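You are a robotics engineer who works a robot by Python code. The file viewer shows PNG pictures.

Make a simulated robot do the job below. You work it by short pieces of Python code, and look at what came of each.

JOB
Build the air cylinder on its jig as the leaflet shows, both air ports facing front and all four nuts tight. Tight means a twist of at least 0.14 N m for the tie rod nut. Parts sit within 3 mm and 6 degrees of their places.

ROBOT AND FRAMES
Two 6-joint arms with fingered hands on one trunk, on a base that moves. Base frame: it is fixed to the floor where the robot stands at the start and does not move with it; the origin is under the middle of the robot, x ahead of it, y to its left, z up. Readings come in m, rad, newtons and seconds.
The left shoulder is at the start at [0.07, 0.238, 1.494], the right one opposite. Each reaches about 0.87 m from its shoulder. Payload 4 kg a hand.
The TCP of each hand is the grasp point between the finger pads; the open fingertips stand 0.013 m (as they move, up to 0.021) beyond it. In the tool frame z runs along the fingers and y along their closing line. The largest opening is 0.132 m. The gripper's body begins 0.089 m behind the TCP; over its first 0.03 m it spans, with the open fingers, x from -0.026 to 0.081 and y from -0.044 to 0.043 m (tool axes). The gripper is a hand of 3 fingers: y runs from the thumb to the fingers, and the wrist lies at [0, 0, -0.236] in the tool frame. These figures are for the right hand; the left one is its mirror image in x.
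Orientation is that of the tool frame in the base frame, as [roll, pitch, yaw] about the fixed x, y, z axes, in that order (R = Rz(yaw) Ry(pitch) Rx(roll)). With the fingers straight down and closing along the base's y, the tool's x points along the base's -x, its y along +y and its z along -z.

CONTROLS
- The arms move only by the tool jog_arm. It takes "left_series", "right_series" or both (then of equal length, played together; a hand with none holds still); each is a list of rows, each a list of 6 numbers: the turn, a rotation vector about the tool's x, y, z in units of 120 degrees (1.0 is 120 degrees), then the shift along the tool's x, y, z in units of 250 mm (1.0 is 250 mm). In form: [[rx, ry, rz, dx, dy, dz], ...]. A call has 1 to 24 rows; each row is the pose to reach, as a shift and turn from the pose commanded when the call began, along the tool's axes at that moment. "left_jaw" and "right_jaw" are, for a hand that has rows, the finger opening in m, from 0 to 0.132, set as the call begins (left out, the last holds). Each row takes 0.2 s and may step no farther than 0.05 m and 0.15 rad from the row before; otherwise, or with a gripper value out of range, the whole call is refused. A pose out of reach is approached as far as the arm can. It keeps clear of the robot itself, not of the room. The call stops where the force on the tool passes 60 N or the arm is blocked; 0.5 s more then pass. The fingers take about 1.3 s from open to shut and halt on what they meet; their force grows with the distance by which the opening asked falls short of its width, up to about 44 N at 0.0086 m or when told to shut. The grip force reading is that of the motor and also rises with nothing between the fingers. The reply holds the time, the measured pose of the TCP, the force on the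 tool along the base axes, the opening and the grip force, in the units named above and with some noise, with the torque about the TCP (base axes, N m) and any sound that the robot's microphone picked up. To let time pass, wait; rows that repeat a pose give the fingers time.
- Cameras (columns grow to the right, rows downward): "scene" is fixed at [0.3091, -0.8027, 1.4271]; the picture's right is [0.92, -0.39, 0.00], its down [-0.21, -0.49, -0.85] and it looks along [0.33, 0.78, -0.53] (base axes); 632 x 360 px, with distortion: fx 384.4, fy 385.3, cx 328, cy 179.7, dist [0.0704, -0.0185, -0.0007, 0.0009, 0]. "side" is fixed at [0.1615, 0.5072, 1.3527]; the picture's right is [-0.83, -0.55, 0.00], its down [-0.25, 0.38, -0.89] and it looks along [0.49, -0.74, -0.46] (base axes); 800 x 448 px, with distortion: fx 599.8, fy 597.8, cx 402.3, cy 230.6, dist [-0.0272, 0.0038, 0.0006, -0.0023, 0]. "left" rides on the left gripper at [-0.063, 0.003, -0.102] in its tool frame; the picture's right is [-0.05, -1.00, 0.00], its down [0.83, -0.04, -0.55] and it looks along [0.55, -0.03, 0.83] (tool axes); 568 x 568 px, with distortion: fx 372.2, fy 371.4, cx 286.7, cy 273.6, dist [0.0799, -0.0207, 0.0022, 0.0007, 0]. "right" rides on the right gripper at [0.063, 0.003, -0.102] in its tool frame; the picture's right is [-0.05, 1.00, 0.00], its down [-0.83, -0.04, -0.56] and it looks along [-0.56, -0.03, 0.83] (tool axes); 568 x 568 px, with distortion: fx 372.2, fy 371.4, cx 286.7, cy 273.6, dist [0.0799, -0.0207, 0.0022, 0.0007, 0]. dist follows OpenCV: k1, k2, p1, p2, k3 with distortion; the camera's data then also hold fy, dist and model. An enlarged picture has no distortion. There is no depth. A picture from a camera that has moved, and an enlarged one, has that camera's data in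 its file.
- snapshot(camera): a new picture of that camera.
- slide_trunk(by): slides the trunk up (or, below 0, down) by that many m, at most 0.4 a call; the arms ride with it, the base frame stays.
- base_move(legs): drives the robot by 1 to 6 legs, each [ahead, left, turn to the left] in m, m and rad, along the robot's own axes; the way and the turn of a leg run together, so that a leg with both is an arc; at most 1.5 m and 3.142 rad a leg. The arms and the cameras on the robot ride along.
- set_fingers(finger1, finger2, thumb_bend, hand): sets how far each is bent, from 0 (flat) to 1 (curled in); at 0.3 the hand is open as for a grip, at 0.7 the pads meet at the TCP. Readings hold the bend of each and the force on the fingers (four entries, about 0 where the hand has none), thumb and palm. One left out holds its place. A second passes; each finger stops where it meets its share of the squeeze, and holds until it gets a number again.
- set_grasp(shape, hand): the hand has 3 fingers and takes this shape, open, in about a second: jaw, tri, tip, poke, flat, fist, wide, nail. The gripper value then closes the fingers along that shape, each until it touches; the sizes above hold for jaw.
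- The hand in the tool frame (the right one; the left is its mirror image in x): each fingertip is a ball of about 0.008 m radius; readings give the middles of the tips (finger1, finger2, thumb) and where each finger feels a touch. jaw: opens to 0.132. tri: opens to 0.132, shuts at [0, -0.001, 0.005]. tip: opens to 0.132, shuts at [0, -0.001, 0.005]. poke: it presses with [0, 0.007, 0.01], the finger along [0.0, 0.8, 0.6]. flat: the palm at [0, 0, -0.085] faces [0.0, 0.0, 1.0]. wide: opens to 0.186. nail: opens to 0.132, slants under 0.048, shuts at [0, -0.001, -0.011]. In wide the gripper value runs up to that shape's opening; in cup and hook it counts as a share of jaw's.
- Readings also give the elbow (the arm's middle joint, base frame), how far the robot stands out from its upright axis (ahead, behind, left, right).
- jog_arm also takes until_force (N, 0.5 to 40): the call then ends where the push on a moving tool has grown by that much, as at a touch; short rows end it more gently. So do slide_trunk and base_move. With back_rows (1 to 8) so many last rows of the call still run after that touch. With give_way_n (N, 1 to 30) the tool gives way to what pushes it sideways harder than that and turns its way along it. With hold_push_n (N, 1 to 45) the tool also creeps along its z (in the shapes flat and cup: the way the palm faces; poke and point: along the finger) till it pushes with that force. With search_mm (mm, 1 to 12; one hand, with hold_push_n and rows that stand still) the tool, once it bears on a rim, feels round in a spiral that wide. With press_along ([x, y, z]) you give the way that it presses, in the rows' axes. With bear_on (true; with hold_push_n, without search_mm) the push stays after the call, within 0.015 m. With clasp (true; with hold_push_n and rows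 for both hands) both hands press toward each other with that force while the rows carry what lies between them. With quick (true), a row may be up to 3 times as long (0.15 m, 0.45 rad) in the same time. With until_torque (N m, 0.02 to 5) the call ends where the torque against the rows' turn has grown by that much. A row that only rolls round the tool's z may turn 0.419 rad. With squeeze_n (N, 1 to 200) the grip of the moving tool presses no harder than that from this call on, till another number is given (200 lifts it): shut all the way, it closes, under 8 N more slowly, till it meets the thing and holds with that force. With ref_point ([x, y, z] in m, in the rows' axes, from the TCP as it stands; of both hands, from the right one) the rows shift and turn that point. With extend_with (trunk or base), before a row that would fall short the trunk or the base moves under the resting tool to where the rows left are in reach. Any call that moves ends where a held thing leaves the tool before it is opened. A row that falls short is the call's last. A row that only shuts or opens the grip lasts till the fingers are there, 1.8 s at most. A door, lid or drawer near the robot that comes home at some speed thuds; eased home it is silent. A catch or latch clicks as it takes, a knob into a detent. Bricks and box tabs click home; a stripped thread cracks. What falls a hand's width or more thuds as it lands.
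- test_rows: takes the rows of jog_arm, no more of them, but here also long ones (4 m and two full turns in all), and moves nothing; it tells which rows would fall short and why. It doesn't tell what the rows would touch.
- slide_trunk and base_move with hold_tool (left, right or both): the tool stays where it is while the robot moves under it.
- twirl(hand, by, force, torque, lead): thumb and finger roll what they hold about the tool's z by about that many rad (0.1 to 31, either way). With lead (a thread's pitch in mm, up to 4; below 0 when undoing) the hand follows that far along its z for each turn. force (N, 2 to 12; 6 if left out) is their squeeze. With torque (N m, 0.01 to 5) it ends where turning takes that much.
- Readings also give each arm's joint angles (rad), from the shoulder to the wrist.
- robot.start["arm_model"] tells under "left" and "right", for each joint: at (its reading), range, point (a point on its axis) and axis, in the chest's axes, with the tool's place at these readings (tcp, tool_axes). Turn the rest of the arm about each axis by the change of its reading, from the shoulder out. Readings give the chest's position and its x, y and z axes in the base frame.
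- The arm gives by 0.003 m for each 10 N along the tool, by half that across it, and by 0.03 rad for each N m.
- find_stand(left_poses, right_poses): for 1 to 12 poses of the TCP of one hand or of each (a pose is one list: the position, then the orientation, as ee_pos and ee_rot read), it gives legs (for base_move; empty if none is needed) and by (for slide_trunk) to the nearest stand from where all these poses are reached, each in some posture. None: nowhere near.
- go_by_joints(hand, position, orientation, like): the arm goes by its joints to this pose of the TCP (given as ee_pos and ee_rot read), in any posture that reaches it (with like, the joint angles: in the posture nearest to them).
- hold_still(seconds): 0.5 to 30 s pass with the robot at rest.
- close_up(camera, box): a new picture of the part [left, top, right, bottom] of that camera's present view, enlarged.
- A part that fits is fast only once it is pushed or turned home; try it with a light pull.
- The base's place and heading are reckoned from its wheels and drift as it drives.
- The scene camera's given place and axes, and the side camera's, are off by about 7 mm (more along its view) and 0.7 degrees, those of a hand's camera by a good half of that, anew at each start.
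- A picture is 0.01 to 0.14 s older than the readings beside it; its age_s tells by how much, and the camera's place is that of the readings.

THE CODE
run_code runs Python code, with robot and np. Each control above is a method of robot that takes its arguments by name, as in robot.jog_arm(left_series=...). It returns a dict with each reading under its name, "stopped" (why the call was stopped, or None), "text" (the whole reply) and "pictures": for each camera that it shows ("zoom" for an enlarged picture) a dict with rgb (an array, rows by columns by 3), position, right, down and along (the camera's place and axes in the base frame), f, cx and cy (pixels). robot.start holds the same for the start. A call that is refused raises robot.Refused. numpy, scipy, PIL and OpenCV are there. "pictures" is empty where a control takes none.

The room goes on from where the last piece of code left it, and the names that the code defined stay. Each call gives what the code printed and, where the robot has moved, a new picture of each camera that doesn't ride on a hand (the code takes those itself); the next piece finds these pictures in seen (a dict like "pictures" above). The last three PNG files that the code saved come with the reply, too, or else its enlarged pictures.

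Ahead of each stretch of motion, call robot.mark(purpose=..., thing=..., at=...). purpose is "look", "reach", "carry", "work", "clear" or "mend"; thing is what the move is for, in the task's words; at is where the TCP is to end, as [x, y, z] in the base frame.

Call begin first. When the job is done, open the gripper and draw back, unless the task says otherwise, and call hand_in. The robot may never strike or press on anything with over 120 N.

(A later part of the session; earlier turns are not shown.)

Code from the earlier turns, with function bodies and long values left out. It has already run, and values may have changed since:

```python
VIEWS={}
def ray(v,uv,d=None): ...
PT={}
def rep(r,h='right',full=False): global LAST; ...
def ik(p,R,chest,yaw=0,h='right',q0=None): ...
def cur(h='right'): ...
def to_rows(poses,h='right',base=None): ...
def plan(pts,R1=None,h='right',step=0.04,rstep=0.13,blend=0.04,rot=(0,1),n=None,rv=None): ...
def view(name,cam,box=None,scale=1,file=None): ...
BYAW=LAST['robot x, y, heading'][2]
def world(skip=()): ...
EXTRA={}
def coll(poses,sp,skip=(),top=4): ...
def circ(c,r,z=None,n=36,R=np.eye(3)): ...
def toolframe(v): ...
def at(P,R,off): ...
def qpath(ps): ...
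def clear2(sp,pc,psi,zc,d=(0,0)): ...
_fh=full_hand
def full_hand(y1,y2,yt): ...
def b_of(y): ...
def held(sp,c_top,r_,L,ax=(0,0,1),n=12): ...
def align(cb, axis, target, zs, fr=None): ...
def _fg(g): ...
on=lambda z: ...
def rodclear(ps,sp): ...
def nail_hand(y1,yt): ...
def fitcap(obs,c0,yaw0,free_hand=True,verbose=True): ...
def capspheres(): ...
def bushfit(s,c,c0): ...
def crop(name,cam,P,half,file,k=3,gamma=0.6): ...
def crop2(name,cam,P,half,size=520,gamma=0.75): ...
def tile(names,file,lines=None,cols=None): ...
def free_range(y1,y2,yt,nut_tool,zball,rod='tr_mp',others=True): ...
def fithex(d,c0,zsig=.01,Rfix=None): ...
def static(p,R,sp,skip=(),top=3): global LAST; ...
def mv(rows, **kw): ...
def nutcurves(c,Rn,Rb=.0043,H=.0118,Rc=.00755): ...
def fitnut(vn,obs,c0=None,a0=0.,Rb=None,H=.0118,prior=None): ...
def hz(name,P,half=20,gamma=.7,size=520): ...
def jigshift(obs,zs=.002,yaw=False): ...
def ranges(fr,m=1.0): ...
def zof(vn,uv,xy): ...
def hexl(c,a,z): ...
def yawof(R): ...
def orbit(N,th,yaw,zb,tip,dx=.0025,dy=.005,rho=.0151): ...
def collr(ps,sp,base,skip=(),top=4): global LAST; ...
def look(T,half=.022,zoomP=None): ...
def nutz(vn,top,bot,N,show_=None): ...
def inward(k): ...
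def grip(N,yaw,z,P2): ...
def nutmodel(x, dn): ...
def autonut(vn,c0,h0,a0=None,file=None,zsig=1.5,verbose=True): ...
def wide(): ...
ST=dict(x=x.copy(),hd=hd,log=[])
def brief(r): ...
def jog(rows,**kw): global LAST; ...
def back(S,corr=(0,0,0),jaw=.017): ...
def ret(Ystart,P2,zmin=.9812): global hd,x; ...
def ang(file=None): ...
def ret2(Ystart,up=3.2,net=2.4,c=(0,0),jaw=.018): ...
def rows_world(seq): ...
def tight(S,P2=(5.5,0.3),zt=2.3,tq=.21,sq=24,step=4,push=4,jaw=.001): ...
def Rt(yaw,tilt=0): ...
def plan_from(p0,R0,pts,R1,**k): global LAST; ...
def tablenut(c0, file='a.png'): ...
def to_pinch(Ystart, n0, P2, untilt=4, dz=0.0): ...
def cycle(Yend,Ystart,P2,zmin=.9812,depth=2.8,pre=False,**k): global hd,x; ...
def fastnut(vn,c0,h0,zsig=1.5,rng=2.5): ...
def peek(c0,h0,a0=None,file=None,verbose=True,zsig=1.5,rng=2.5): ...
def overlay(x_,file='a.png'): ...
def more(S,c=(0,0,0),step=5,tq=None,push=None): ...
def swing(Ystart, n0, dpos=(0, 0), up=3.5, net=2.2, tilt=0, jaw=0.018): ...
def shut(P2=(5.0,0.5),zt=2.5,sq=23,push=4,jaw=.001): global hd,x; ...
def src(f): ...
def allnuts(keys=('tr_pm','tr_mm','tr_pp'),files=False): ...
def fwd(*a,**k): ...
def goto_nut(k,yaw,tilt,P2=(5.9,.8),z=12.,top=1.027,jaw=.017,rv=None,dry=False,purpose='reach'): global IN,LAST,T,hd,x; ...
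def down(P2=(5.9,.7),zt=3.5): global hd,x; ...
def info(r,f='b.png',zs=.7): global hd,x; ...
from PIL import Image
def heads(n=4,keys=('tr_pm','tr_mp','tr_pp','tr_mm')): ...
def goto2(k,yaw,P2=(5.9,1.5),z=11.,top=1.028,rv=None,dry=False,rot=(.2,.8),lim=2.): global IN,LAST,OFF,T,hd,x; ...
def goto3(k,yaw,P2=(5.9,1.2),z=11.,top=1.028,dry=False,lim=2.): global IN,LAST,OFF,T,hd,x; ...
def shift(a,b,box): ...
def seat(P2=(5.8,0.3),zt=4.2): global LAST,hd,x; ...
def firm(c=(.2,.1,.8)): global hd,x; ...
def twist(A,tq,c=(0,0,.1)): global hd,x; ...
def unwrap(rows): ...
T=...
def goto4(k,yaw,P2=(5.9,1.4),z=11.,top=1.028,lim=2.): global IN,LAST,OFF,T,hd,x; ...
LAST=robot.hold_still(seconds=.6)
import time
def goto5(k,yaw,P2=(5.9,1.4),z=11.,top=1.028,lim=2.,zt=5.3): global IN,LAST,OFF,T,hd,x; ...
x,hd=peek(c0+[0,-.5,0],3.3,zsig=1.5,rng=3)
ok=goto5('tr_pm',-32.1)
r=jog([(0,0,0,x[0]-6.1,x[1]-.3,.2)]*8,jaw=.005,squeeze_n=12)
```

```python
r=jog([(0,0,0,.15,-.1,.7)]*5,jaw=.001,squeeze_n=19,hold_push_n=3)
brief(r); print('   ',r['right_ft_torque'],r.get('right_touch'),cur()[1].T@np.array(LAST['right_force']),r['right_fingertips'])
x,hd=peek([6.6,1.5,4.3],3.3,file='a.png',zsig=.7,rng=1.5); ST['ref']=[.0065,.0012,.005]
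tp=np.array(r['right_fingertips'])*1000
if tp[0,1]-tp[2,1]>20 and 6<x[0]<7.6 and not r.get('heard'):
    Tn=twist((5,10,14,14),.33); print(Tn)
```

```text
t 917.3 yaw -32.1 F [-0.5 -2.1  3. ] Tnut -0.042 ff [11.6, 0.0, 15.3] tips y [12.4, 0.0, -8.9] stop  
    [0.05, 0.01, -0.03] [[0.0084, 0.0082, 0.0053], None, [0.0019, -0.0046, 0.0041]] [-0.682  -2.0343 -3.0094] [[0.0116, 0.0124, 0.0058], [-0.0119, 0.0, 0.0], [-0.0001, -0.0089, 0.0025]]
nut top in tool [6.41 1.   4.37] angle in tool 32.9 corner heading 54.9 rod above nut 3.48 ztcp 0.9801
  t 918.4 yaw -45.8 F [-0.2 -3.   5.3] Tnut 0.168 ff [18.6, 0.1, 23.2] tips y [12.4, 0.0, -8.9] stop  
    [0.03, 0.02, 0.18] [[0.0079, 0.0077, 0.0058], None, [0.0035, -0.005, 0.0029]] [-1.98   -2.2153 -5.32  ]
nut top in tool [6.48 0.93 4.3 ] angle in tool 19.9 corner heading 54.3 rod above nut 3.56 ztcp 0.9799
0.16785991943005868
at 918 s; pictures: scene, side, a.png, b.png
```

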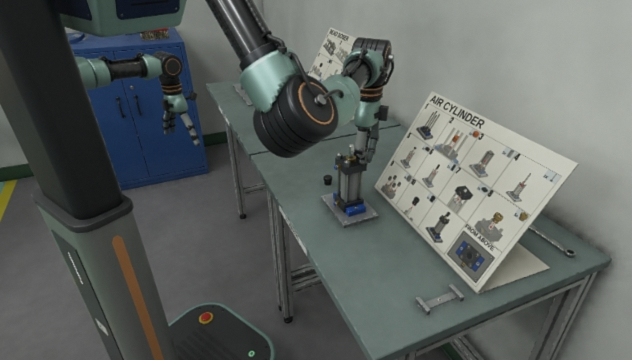

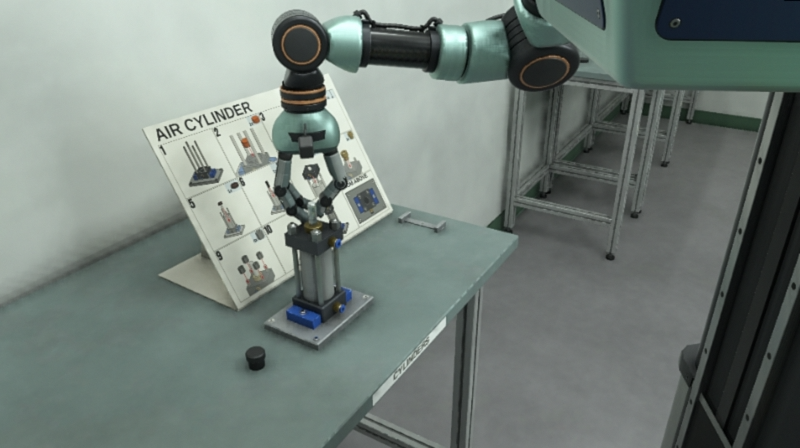

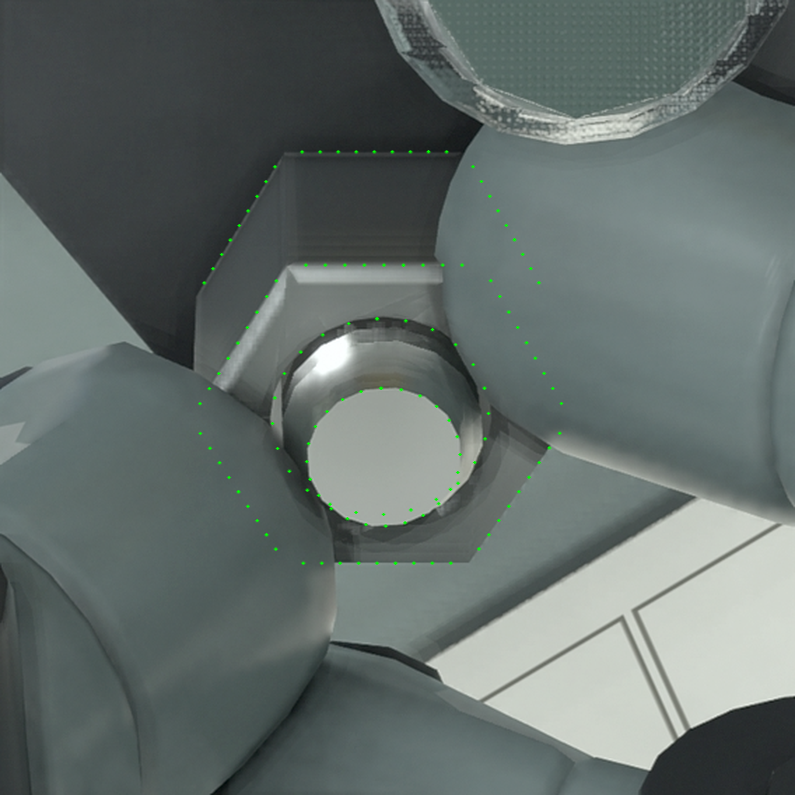

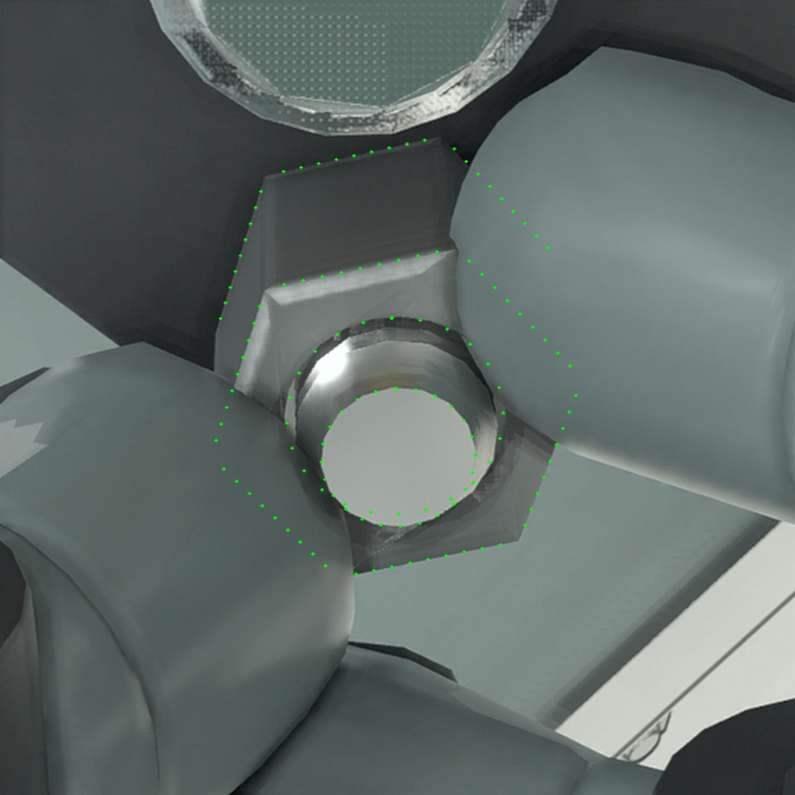

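```python
Tn=twist((2,4,4,4,4),.12,c=(0,0,0)); print(Tn)
```

```text
t 919.5 yaw -49.7 F [-1.8 -1.9  6.2] Tnut 0.093 ff [16.9, 0.0, 21.2] tips y [12.7, 0.0, -8.7] stop  
    [0.01, 0.03, 0.11] [[0.0072, 0.0089, 0.006], None, [0.0021, -0.0037, 0.0039]] [-0.2419 -2.5794 -6.2112]
nut top in tool [5.64 1.94 4.97] angle in tool 15.5 corner heading 54.8 rod above nut 3.52 ztcp 0.9807
0.09334611901361012
at 920 s; pictures: scene, side, b.png
```

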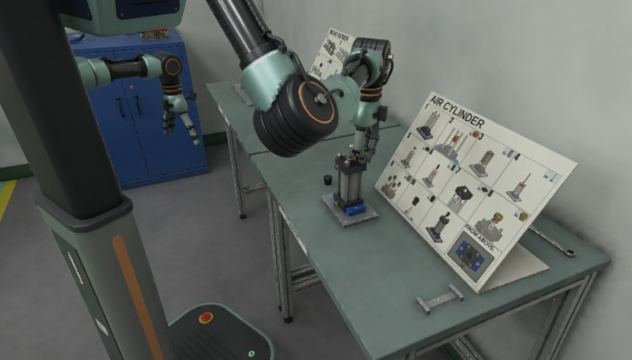

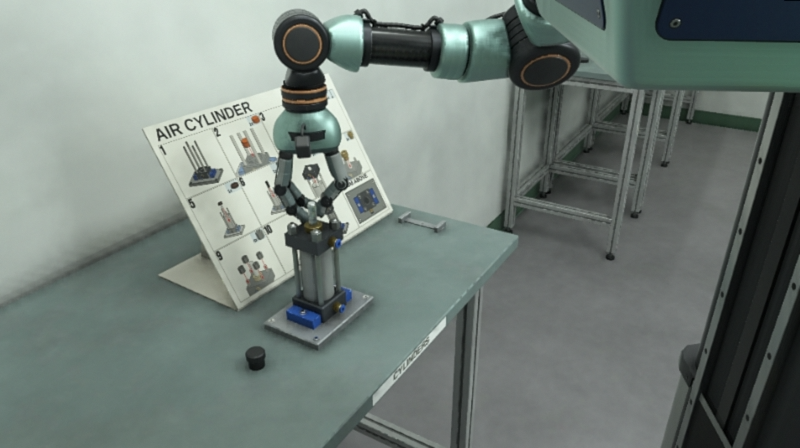

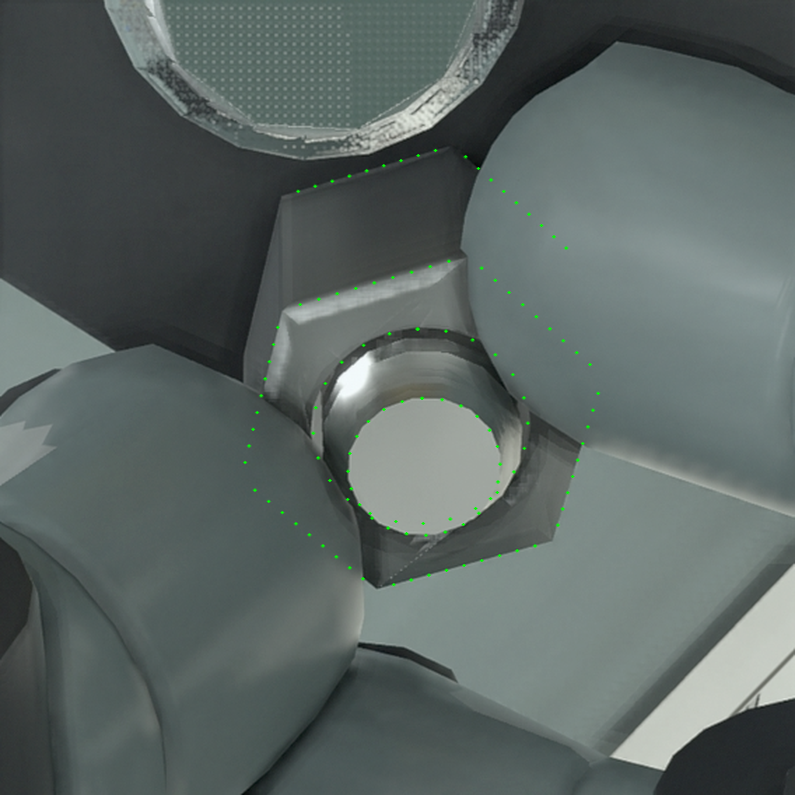

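```python
p,R=cur()
robot.mark(purpose="clear",thing="tie rod nut",at=[float(a) for a in p+R@np.array([0,0,-.008])])
r=jog(rows_world([(0,0,(0,0,-.5)),(0,0,(0,.3,-1.2)),(0,0,(0,.7,-2.5)),(0,0,(0,1,-5)),(0,0,(0,1,-8))]),jaw=.017,squeeze_n=14,ref_point=ST['ref'])
brief(r); print(r['right_fingertips'],r['right_ee_pos'])
p,R=cur(); c0=R.T@(T-[0,0,.0033]-p)*1000; print(c0)
x,hd=peek(c0+[-.5,-.7,0],3.3,zsig=1.,rng=3); OFF=x[:3]-c0; print('OFF',OFF)
an=allnuts(('tr_pm','tr_mm','tr_pp'),files=True); print([(a[0],float(a[1]),float(a[2]),a[3]) for a in an])
ims=[np.array(Image.open(k+'.png').convert('RGB').resize((500,500))) for k in ('tr_pm','tr_mm','tr_pp')]
Image.fromarray(np.hstack(ims)).save('b.png')
view('h1','right',None,1.2); crop2('r2','right',np.array([.6797,-.0488,1.0055]),.01,size=680); tile(['h1','r2'],'a.png')
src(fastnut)
```

```text
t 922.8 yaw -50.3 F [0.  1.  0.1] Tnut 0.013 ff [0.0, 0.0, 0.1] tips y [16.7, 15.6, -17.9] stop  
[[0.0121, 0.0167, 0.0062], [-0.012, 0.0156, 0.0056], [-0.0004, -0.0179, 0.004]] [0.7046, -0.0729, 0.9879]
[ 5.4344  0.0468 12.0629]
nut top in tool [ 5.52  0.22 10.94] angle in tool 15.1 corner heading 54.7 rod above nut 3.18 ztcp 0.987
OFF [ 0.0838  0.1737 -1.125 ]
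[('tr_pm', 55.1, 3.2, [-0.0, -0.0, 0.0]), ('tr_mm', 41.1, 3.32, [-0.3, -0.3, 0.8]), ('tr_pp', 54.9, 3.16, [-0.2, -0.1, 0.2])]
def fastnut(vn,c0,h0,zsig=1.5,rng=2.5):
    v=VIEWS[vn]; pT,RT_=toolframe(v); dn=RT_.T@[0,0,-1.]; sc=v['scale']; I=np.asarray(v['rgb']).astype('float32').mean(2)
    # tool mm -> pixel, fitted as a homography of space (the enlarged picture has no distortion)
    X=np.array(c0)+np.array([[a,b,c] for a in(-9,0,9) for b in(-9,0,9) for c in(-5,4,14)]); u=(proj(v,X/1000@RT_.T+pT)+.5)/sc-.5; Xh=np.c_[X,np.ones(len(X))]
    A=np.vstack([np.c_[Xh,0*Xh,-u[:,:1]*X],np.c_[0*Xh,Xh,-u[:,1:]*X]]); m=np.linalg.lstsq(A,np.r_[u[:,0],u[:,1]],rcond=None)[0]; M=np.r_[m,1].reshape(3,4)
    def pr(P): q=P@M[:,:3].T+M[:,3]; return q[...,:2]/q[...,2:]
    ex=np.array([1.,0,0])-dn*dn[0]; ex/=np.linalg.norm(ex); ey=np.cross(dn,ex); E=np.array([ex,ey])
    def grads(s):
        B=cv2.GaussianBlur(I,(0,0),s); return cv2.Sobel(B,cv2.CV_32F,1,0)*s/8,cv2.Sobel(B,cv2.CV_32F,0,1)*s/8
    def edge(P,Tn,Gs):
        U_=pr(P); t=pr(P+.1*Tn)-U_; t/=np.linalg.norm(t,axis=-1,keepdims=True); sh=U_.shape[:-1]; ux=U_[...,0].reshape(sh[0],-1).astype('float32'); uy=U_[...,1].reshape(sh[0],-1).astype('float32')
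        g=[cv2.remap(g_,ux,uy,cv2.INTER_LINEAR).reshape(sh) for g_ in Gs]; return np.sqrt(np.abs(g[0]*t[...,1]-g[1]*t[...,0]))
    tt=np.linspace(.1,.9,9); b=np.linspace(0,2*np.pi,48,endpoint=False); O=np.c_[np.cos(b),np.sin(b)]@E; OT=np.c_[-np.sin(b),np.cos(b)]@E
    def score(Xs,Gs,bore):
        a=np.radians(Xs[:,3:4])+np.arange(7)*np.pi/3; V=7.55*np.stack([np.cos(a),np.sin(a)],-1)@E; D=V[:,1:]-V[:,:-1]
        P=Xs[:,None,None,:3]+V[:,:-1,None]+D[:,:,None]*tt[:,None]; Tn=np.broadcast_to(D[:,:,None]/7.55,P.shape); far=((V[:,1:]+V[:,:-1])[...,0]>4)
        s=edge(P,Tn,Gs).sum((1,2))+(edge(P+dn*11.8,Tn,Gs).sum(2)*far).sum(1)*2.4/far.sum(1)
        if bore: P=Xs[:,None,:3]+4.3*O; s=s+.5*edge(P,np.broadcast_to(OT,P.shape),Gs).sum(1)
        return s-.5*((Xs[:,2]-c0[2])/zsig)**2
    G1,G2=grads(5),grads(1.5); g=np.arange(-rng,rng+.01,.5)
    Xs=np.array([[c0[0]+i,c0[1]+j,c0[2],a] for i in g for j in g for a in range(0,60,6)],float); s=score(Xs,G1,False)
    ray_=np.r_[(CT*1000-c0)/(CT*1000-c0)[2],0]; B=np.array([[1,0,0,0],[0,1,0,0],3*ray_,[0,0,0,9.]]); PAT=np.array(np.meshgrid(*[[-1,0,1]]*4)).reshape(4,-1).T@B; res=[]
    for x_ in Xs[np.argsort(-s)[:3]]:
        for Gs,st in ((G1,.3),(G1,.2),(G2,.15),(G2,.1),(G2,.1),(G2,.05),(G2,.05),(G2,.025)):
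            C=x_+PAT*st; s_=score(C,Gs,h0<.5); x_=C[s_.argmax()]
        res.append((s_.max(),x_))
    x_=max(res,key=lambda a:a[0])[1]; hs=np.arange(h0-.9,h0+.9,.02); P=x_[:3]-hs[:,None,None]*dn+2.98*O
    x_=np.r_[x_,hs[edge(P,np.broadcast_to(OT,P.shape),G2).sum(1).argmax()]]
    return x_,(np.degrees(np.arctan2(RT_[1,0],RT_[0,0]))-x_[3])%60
at 923 s; pictures: scene, side, tr_pp.png, b.png, a.png
```

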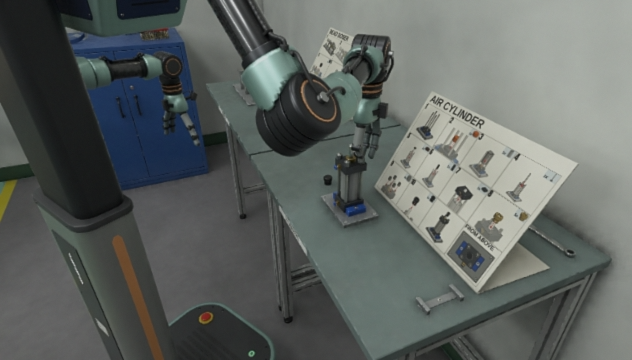

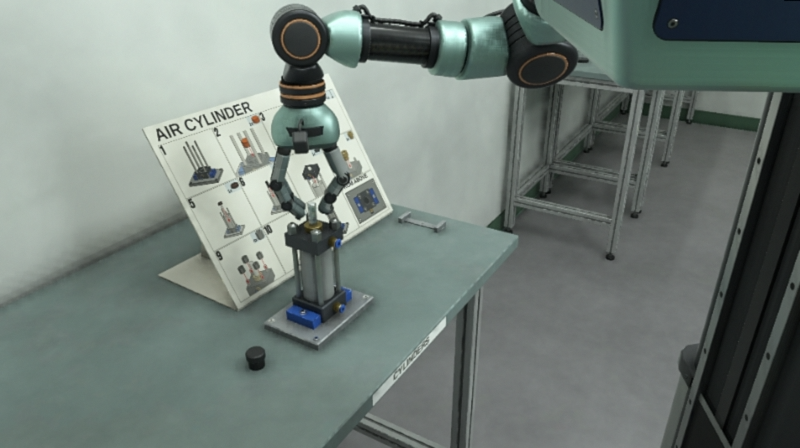

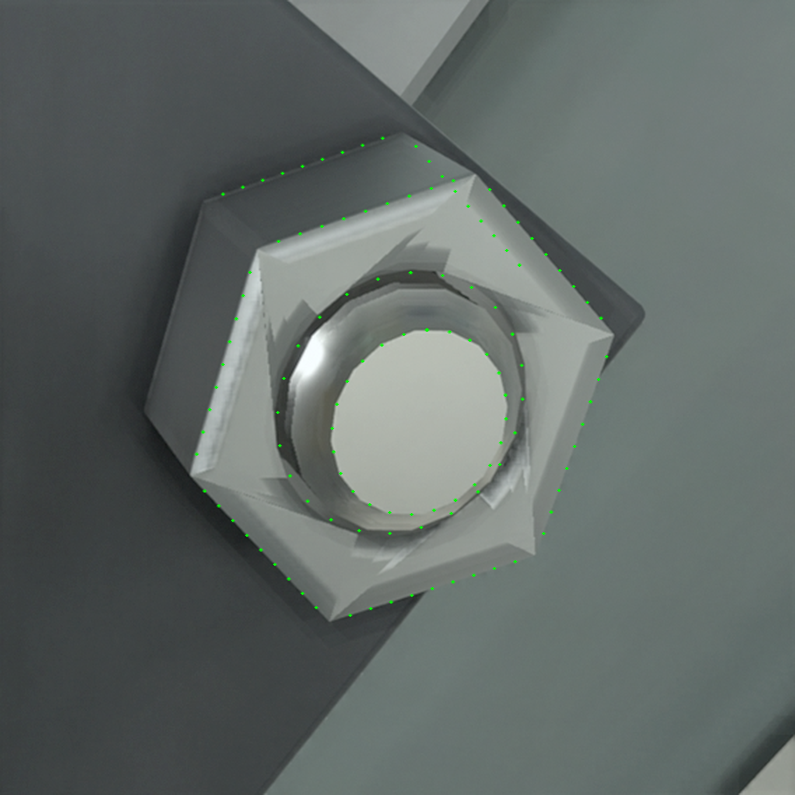

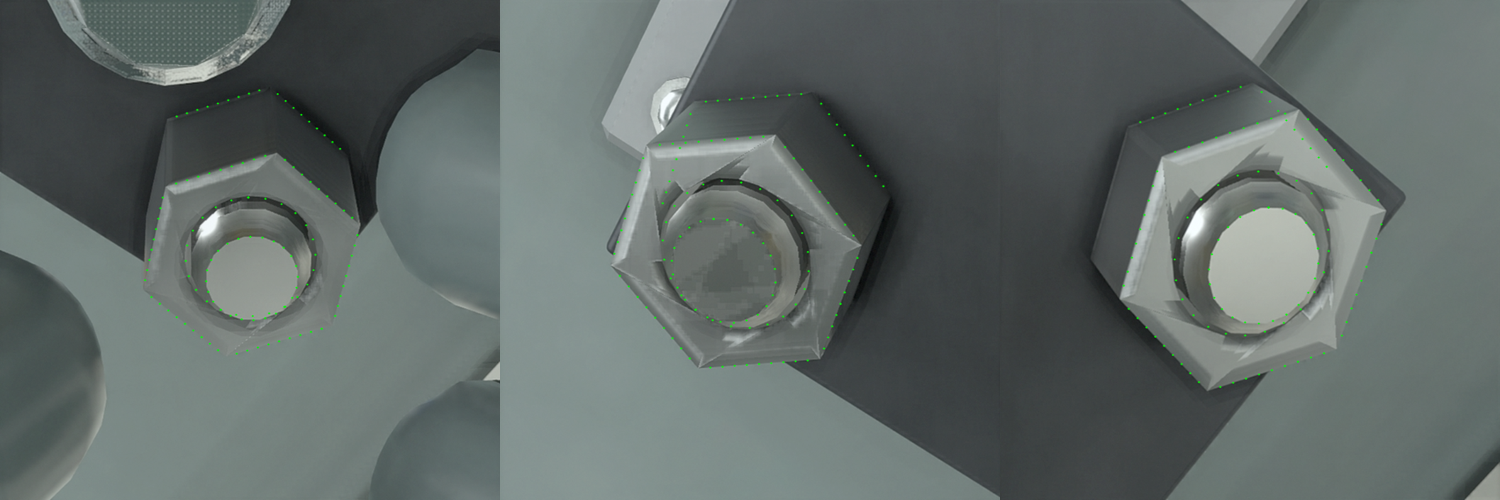

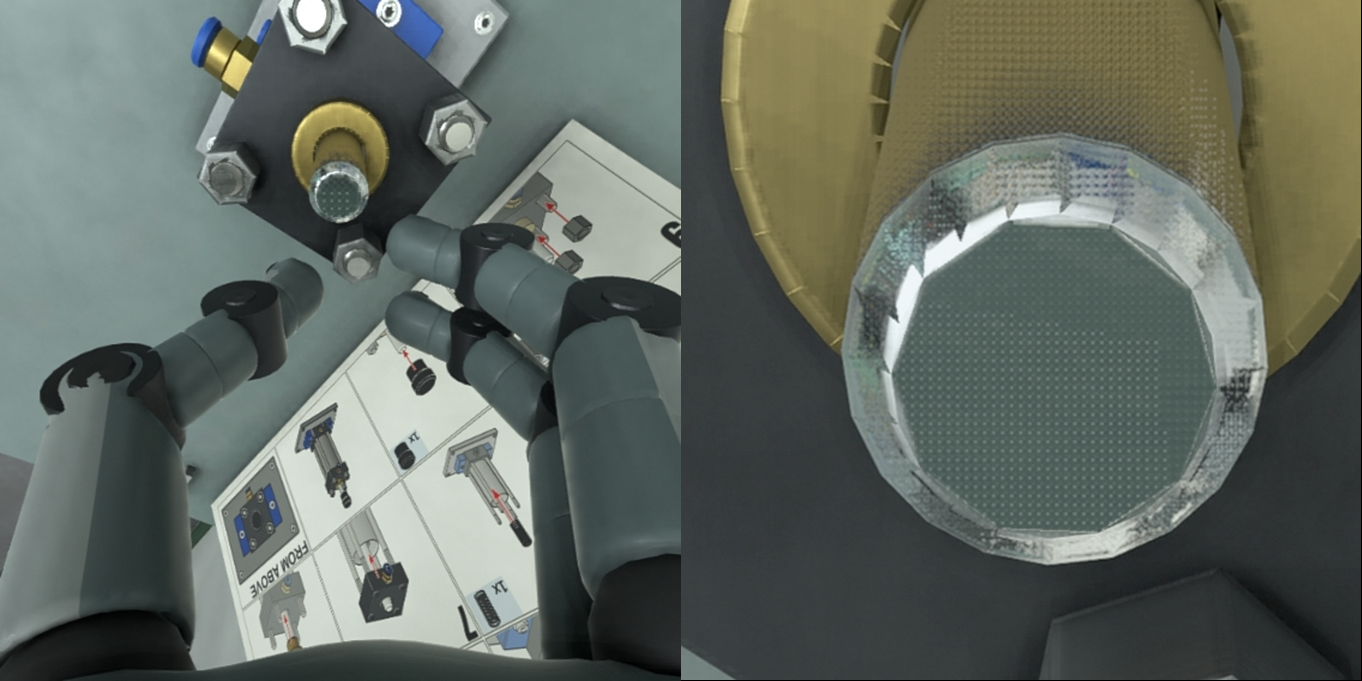

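```python
v=VIEWS['r2']; pT,RT_=toolframe(v); p,R=cur()
def hit(v,uv,z):
    c,w=ray(v,uv); return c+w*(z-c[2])/w[2]
offw=RT_@(np.array([-.1,.0,-.8])/1000)   # camera-vs-reading offset from the three nuts
for z in (1.0055,):
    zt=z+offw[2]
    a=hit(v,(372,377),zt); b=hit(v,(374,348),zt-.0015)
    r1=np.linalg.norm(hit(v,(891-681,377),zt)-hit(v,(1216-681,377),zt))/2; r2_=np.linalg.norm(hit(v,(843-681,348),zt-.0015)-hit(v,(1268-681,348),zt-.0015))/2
    print(a-offw,b-offw,r1,r2_, pT-p)
ROD=np.r_[((a+b)/2-offw)[:2],1.0055]; print(ROD)
K=PT['knob'].copy()
Rk=Rt(-56,0)
pk=at(K,Rk,np.array([0,.0014,.0007])); print(pk)
hov=pk+[0,0,.035]
pts=[np.r_[p[:2],1.032],np.r_[p[0]-.005,-.02,1.036],np.r_[pk[0],pk[1],1.02],hov]
ps=plan(pts,Rk,blend=.03); print(len(ps))
for q_,_ in ps: print(q_.round(4))
coll(ps[:2],full_hand(22,22,-23),top=5); coll(ps,full_hand(31,31,-32),top=6); qpath(ps)
print(robot.test_rows(right_series=to_rows(ps))['text'])
static(pk,Rk,full_hand(31,31,-32),top=5)
```

```text
[ 0.6808 -0.0488  1.0055] [ 0.6806 -0.0485  1.004 ] 0.004551926226207031 0.00602246562965014 [0.0004 0.0003 0.0004]
[ 0.6807 -0.0486  1.0055]
[0.6747 0.0855 0.842 ]
10
[ 0.7046 -0.0728  1.0036]
[ 0.7033 -0.0596  1.0304]
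[ 0.6988 -0.0211  1.0345]
[0.6908 0.0171 1.0304]
[0.6819 0.055  1.0246]
[0.6751 0.0838 1.0027]
[0.6747 0.0855 0.9635]
[0.6747 0.0855 0.9242]
[0.6747 0.0855 0.8927]
[0.6747 0.0855 0.877 ]
clearance [('nut_pm', (11.5, 'f1', 0)), ('tr_pm', (12.7, 'f1', 0)), ('nut_pp', (14.5, 'f1', 0)), ('tr_pp', (16.0, 'f1', 0)), ('capJ', (16.4, 'f1', 0))]
clearance [('nut_pp', (15.0, 'f1', 0)), ('tr_pp', (16.5, 'f1', 0)), ('capJ', (18.9, 'f1', 0)), ('nut_pm', (19.0, 'f1', 0)), ('tr_pm', (20.6, 'th', 0)), ('bushJ', (24.2, 'f1', 0))]
q min [-0.18 -0.05  0.    1.61 -0.05 -2.01 -0.12  0.  ] max [ 0.06  0.74  0.    2.08  0.76 -1.62  0.2   0.02] max step [0.1  0.23 0.   0.1  0.25 0.16 0.11 0.02]
right hand would fall short: row 4, 5, 6 (row 4: joint 5 at its end (1 is at the shoulder); short by 0.02 m and 0.017 rad; another posture of the arm reaches the last pose; with extend_with the robot looks for a place from which the rows are in reach)
right fingertips at the last pose, as now bent (base frame): [[0.682, 0.104, 0.87], [0.695, 0.084, 0.871], [0.66, 0.075, 0.872]]
clearance [('knob', (3.5, 'th', 0)), ('capJ', (52.4, 'box', 0)), ('nut_pp', (53.7, 'box', 0)), ('tr_pp', (56.9, 'box', 0)), ('nut_mp', (62.5, 'palm', 0))]
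at 923 s; pictures: scene, side
```

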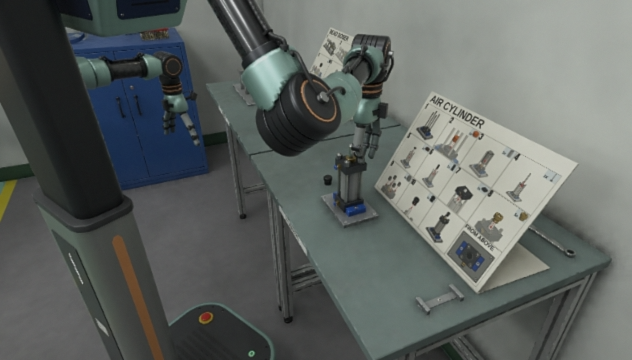

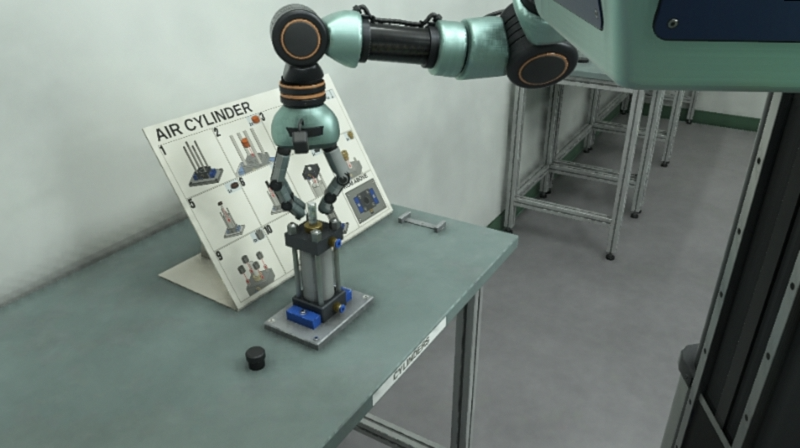

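```python
print([j['range'] for j in robot.start['arm_model']['right']['joints']] if 'joints' in robot.start['arm_model']['right'] else robot.start['arm_model']['right'])
print(LAST['right_joint angles'], LAST['chest position'])
q0=LAST['right_joint angles']
for xx in (.68,.70):
  for yy in (-.05,-.02,.01,.04,.085):
    print(xx,yy,[ (z,ik(np.array([xx,yy,z]),Rk,np.array(LAST['chest position']),BYAW,'right',q0)[0][[4,5]].round(2).tolist()) for z in (.842,.94,.97,1.0,1.02,1.036)])
```

```text
{'at': [-0.15149, 0.08901, 0.0, 1.97536, 0.09076, -1.82108, -1.53467], 'range': [[-1.15192, 2.96706], [-0.40143, 2.56563], [0.0, 0.0], [0.03491, 2.51327], [-2.86234, 2.86234], [-2.00713, 2.00713], [-3.00197, 3.00197]], 'point': [[0.0664, -0.1674, 0.0007], [0.0664, -0.2372, 0.0007], [0.0522, -0.2458, -0.094], [0.0486, -0.2658, -0.3195], [0.1538, -0.2647, -0.323], [0.3613, -0.2572, -0.2691], [0.3615, -0.2572, -0.3241]], 'axis': [[0.0, -1.0, 0.0003], [-0.9889, 0.0, 0.1486], [0.0, 0.0, 0.0], [0.0132, -0.996, 0.0883], [0.9673, 0.0351, 0.2512], [0.0361, -0.9993, 0.0006], [0.0037, -0.0005, -1.0]], 'slides': [False, False, False, False, False, False, False], 'tcp': [0.3622, -0.2573, -0.5054], 'tool_axes': [[-1.0, 0.0001, -0.0037], [0.0001, 1.0, -0.0005], [0.0037, -0.0005, -1.0]]}
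[-0.199, 0.716, 0.0, 2.005, 0.709, -1.7, 0.12] [0.2021, 0.0687, 1.4473]
0.68 -0.05 [(0.842, [0.33, -1.45]), (0.94, [0.47, -1.7]), (0.97, [0.54, -1.76]), (1.0, [0.61, -1.82]), (1.02, [0.67, -1.85]), (1.036, [0.72, -1.88])]
0.68 -0.02 [(0.842, [0.24, -1.48]), (0.94, [0.35, -1.76]), (0.97, [0.4, -1.84]), (1.0, [0.46, -1.92]), (1.02, [0.5, -1.97]), (1.036, [0.54, -2.0])]
0.68 0.01 [(0.842, [0.16, -1.5]), (0.94, [0.23, -1.8]), (0.97, [0.26, -1.89]), (1.0, [0.3, -1.98]), (1.02, [0.35, -2.01]), (1.036, [0.43, -2.01])]
0.68 0.04 [(0.842, [0.08, -1.51]), (0.94, [0.12, -1.82]), (0.97, [0.13, -1.91]), (1.0, [0.15, -2.0]), (1.02, [0.2, -2.01]), (1.036, [0.27, -2.01])]
0.68 0.085 [(0.842, [-0.02, -1.51]), (0.94, [-0.03, -1.82]), (0.97, [-0.04, -1.91]), (1.0, [-0.04, -2.0]), (1.02, [-0.05, -2.01]), (1.036, [-0.07, -2.01])]
0.7 -0.05 [(0.842, [0.34, -1.45]), (0.94, [0.48, -1.7]), (0.97, [0.54, -1.76]), (1.0, [0.62, -1.82]), (1.02, [0.67, -1.86]), (1.036, [0.72, -1.88])]
0.7 -0.02 [(0.842, [0.26, -1.48]), (0.94, [0.37, -1.75]), (0.97, [0.41, -1.83]), (1.0, [0.47, -1.91]), (1.02, [0.51, -1.96]), (1.036, [0.55, -2.0])]
0.7 0.01 [(0.842, [0.18, -1.49]), (0.94, [0.25, -1.79]), (0.97, [0.29, -1.88]), (1.0, [0.32, -1.96]), (1.02, [0.36, -2.01]), (1.036, [0.44, -2.01])]
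0.7 0.04 [(0.842, [0.11, -1.5]), (0.94, [0.15, -1.81]), (0.97, [0.17, -1.9]), (1.0, [0.19, -1.99]), (1.02, [0.23, -2.01]), (1.036, [0.29, -2.01])]
0.7 0.085 [(0.842, [0.0, -1.5]), (0.94, [0.0, -1.81]), (0.97, [0.01, -1.9]), (1.0, [0.01, -1.99]), (1.02, [0.01, -2.01]), (1.036, [0.01, -2.01])]
at 923 s; pictures: none, as the robot has not moved
```

```python
p,R=cur()
pts=[np.r_[p[:2]+[.002,.003],1.029],np.r_[.706,-.022,1.030],np.r_[.695,.025,.995],np.r_[pk[0],pk[1],.95],hov]
ps=plan(pts,Rk,blend=.02,step=.034); print(len(ps))
for q_,_ in ps: print(q_.round(4))
coll(ps[:2],full_hand(22,22,-23),top=5); coll(ps,full_hand(31,31,-32),top=6); qpath(ps)
print(robot.test_rows(right_series=to_rows(ps))['text'])
```

```text
11
[ 0.7052 -0.072   1.0001]
[ 0.7063 -0.066   1.0234]
[ 0.7061 -0.0369  1.0295]
[ 0.7028 -0.0084  1.0198]
[0.6971 0.0159 1.0018]
[0.69   0.0398 0.984 ]
[0.682  0.0636 0.9663]
[0.6755 0.0831 0.9443]
[0.6747 0.0855 0.9139]
[0.6747 0.0855 0.8893]
[0.6747 0.0855 0.877 ]
clearance [('nut_pm', (11.1, 'f1', 0)), ('tr_pm', (12.5, 'f1', 0)), ('nut_pp', (13.8, 'f1', 0)), ('capJ', (15.4, 'f1', 0)), ('tr_pp', (15.5, 'f1', 0))]
clearance [('nut_pp', (14.4, 'f1', 0)), ('tr_pp', (16.1, 'f1', 0)), ('capJ', (17.9, 'f1', 0)), ('nut_pm', (18.8, 'f1', 0)), ('tr_pm', (20.1, 'th', 0)), ('bushJ', (23.9, 'f1', 0))]
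q min [-0.18 -0.04  0.    1.61 -0.04 -1.98 -0.09  0.  ] max [ 0.02  0.75  0.    2.06  0.77 -1.62  0.19  0.  ] max step [0.09 0.17 0.   0.09 0.17 0.13 0.07 0.  ]
every row is in reach
right fingertips at the last pose, as now bent (base frame): [[0.682, 0.104, 0.87], [0.695, 0.084, 0.871], [0.66, 0.075, 0.872]]
at 923 s; pictures: scene, side
```

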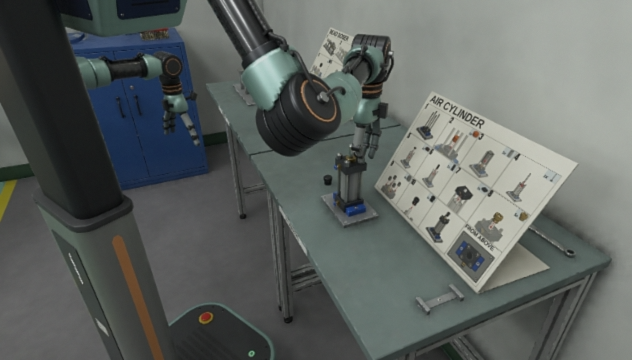

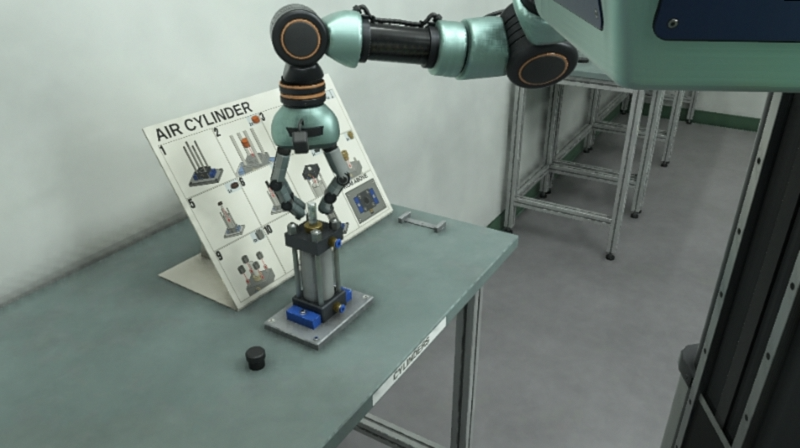

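```python
EXTRA['prodJ']=(ROD[:2].copy(),.006,1.006)
sp=full_hand(31,31,-32); nm,P_,rad=sp
for n_ in ('th','f1','f2'):
    i=np.where(nm==n_)[0]; j=i[P_[i,2].argmax()]; print(n_,P_[j],rad[j])
coll(ps,sp,top=12)
print(list(world().keys())[:20])
for q_,R_ in ps[:5]:
    W=P_@R_.T+q_; i=np.where(nm=='th')[0]; j=i[P_[i,2].argmax()]; print(W[j].round(4))
```

```text
th [ 0.      0.0267 -0.0035] 0.008
f1 [0.012  0.031  0.0052] 0.008
f2 [-0.012   0.031   0.0052] 0.008
clearance [('nut_pp', (14.4, 'f1', 0)), ('tr_pp', (16.1, 'f1', 0)), ('capJ', (17.9, 'f1', 0)), ('nut_pm', (18.8, 'f1', 0)), ('tr_pm', (20.1, 'th', 0)), ('prodJ', (23.3, 'th', 0)), ('bushJ', (23.9, 'f1', 0)), ('knob', (27.1, 'f1', 10)), ('tubeJ', (38.7, 'f1', 0)), ('nut_mp', (50.0, 'f1', 0)), ('nut_mm', (51.4, 'th', 0)), ('tr_mm', (52.3, 'th', 0))]
['tr_pp', 'tr_mp', 'tr_mm', 'tr_pm', 'rear', 'knob', 'blue0', 'blue1', 'blue2', 'blue3', 'blue4', 'blue5', 'plate0', 'plate1', 'plate2', 'plate3', 'plate4', 'plate5', 'plate6', 'plate7']
[ 0.7258 -0.055   1.0037]
[ 0.727  -0.0492  1.0269]
[ 0.7271 -0.0203  1.033 ]
[0.7239 0.008  1.0233]
[0.7184 0.032  1.0053]
at 923 s; pictures: none, as the robot has not moved
```

```python
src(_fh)
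for yt in (-9,-17.5,-25,-32,17.5,32):
    nm,P_,rad=full_hand(31,31,yt); i=np.where(nm=='th')[0]; j=i[P_[i,2].argmax()]; print(yt,P_[j],rad[j], P_[i][[0,-1]])
```

```text
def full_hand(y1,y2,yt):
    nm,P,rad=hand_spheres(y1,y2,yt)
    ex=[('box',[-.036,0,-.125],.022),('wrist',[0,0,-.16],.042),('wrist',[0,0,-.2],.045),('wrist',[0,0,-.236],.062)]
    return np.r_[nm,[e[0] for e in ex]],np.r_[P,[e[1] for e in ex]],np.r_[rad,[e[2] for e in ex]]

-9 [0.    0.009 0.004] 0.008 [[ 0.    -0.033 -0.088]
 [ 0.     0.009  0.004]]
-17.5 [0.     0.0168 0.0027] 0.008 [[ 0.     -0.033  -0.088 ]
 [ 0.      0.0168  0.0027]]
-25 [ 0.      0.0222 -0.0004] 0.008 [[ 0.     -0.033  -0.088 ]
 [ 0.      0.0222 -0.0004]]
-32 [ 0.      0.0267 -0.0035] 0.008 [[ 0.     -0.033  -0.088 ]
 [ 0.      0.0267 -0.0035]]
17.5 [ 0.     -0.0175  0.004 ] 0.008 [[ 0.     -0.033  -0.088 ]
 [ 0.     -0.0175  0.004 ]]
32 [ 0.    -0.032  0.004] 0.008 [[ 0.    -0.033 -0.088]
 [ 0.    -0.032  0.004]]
at 923 s; pictures: none, as the robot has not moved
```

```python
coll(ps[:2],full_hand(22,22,23),top=5); coll(ps,full_hand(31,31,32),top=8)
static(pk,Rk,full_hand(31,31,32),top=5)
pts=[np.r_[p[:2]+[.003,.0],1.031],np.r_[.712,-.020,1.031],np.r_[.702,.025,.997],np.r_[pk[0],pk[1],.95],hov]
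ps=plan(pts,Rk,blend=.015,step=.032); print(len(ps))
for q_,_ in ps: print(q_.round(4))
coll(ps[:2],full_hand(22,22,23),top=5); coll(ps,full_hand(31,31,32),top=6); qpath(ps)
print(robot.test_rows(right_series=to_rows(ps))['text'])
```

```text
clearance [('nut_pm', (11.1, 'f1', 0)), ('tr_pm', (12.5, 'f1', 0)), ('nut_pp', (13.8, 'f1', 0)), ('capJ', (15.4, 'f1', 0)), ('tr_pp', (15.5, 'f1', 0))]
clearance [('prodJ', (6.0, 'th', 3)), ('nut_pp', (14.4, 'f1', 0)), ('tr_pp', (16.1, 'f1', 0)), ('nut_mm', (17.7, 'th', 0)), ('capJ', (17.9, 'f1', 0)), ('nut_pm', (18.8, 'f1', 0)), ('tr_mm', (19.4, 'th', 0)), ('tr_pm', (20.8, 'f1', 0))]
clearance [('knob', (10.9, 'f1', 0)), ('plate', (38.8, 'th', 0)), ('capJ', (52.4, 'box', 0)), ('nut_pp', (53.7, 'box', 0)), ('blue', (56.2, 'th', 0))]
11
[ 0.7055 -0.0729  1.0006]
[ 0.7074 -0.0705  1.0255]
[ 0.7103 -0.0407  1.031 ]
[ 0.7098 -0.0104  1.0237]
[0.7043 0.0146 1.0049]
[0.6958 0.0388 0.9862]
[0.6851 0.0625 0.9679]
[0.6756 0.0835 0.9466]
[0.6747 0.0855 0.9152]
[0.6747 0.0855 0.8897]
[0.6747 0.0855 0.877 ]
clearance [('nut_pm', (11.1, 'f1', 0)), ('tr_pm', (12.4, 'f1', 0)), ('nut_pp', (14.1, 'f1', 0)), ('capJ', (15.5, 'f1', 0)), ('tr_pp', (15.8, 'f1', 0))]
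clearance [('prodJ', (8.4, 'th', 3)), ('nut_pp', (14.7, 'f1', 0)), ('tr_pp', (16.3, 'f1', 0)), ('nut_mm', (18.0, 'th', 0)), ('capJ', (18.1, 'f1', 0)), ('nut_pm', (18.7, 'f1', 0))]
q min [-0.18 -0.04  0.    1.61 -0.04 -1.98 -0.09  0.  ] max [ 0.03  0.79  0.    2.06  0.8  -1.62  0.2   0.  ] max step [0.1  0.18 0.   0.09 0.18 0.14 0.07 0.  ]
every row is in reach
right fingertips at the last pose, as now bent (base frame): [[0.682, 0.104, 0.87], [0.695, 0.084, 0.871], [0.66, 0.075, 0.872]]
at 923 s; pictures: scene, side
```

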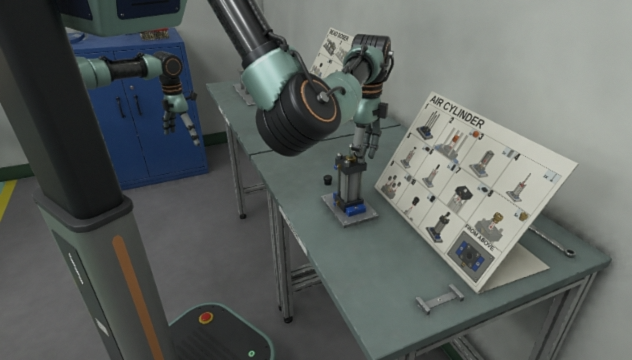

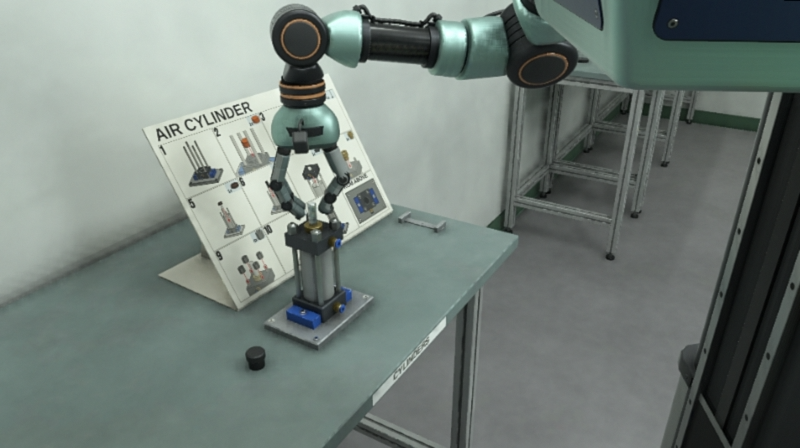

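```python
pts=[np.r_[p[:2]+[.005,-.001],1.031],np.r_[.724,-.020,1.031],np.r_[.712,.028,.997],np.r_[pk[0],pk[1],.945],hov]
ps=plan(pts,Rk,blend=.018,step=.032); ps+=[ps[-1]]; print(len(ps))
c=coll(ps,full_hand(30,30,31),top=6); tx=robot.test_rows(right_series=to_rows(ps))['text']; print(tx)
if c>10 and 'every row is in reach' in tx:
    robot.mark(purpose='reach',thing='knob',at=[float(a) for a in pk])
    rep(robot.jog_arm(right_series=to_rows(ps),right_jaw=.043))
    time.sleep(.4)
    view('h1','right',None,1.1); crop2('k2','right',K,.022,size=700); tile(['h1','k2'],'a.png',lines=[[],[circ(K,.0112),circ(K-[0,0,.002],.01315),circ(K-[0,0,.009],.01315),circ(K-[0,0,.0223],.01075)]])
```

```text
13
clearance [('prodJ', (13.0, 'th', 3)), ('nut_pp', (14.4, 'f1', 0)), ('tr_pp', (16.2, 'f1', 0)), ('capJ', (17.4, 'f1', 0)), ('nut_pm', (17.7, 'f1', 0)), ('nut_mm', (18.0, 'th', 0))]
every row is in reach
right fingertips at the last pose, as now bent (base frame): [[0.682, 0.104, 0.87], [0.695, 0.084, 0.871], [0.66, 0.075, 0.872]]
stop: None | t 925.6 pos [0.6732, 0.0844, 0.8757] rot [-3.14, -0.001, 2.165] F [0.4, 0.0, 0.6] T [0.02, 0.04, 0.03] open 0.0417 gf 0.0
   bend [0.57, 0.57, 0.57] ff [0.1, 0.1, 0.0, 0.1, 0.0, 0.0] tips [[0.0116, 0.0285, 0.0067], [-0.0118, 0.0284, 0.0041], [-0.0005, -0.0315, 0.0034]] q [-0.005, -0.031, 0.0, 1.625, -0.03, -1.62, -0.065]
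    right joints allow a turn about the tool's z of : [2.967, -2.793]
at 926 s; pictures: scene, side, a.png
```

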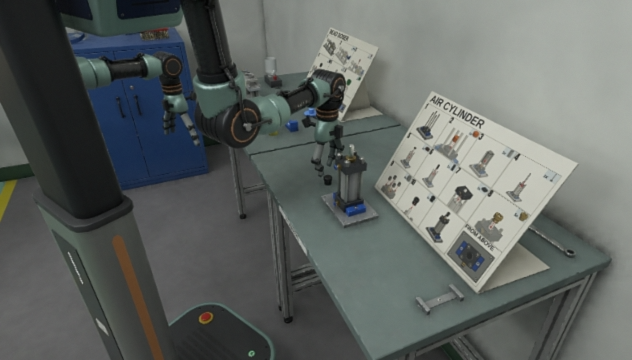

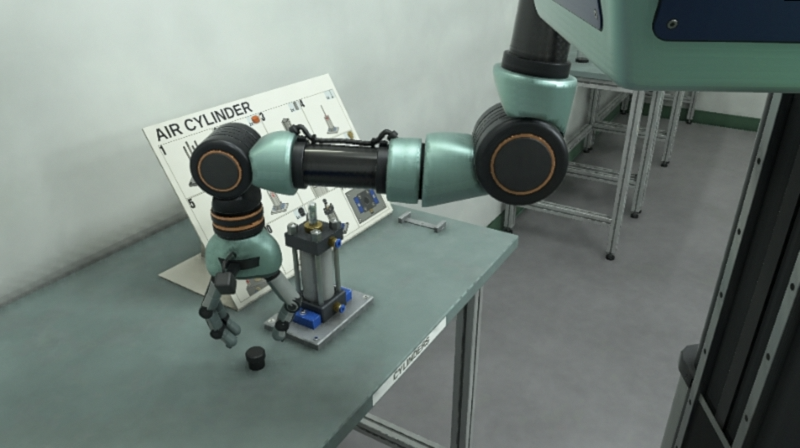

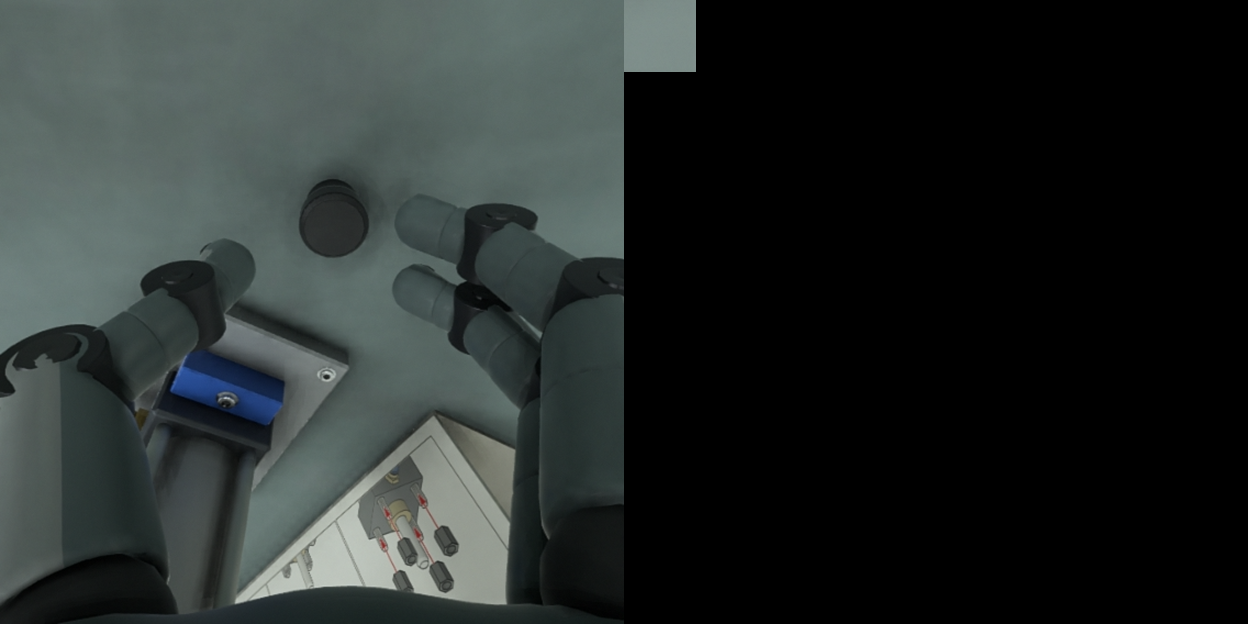

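```python
hz('k2',K,half=50,size=795,gamma=.6)
kl=lambda K_,R_=np.eye(3):[circ(K_,.0112,R=R_),circ(K_-R_@[0,0,.002],.01315,R=R_),circ(K_-R_@[0,0,.009],.01315,R=R_),circ(K_-R_@[0,0,.0223],.01075,R=R_)]
crop2('s1','side',K+[0,0,.01],.042,size=795)
tile(['k2','s1'],'a.png',lines=[kl(K),kl(K)])
```

```text
at 926 s; pictures: a.png
```

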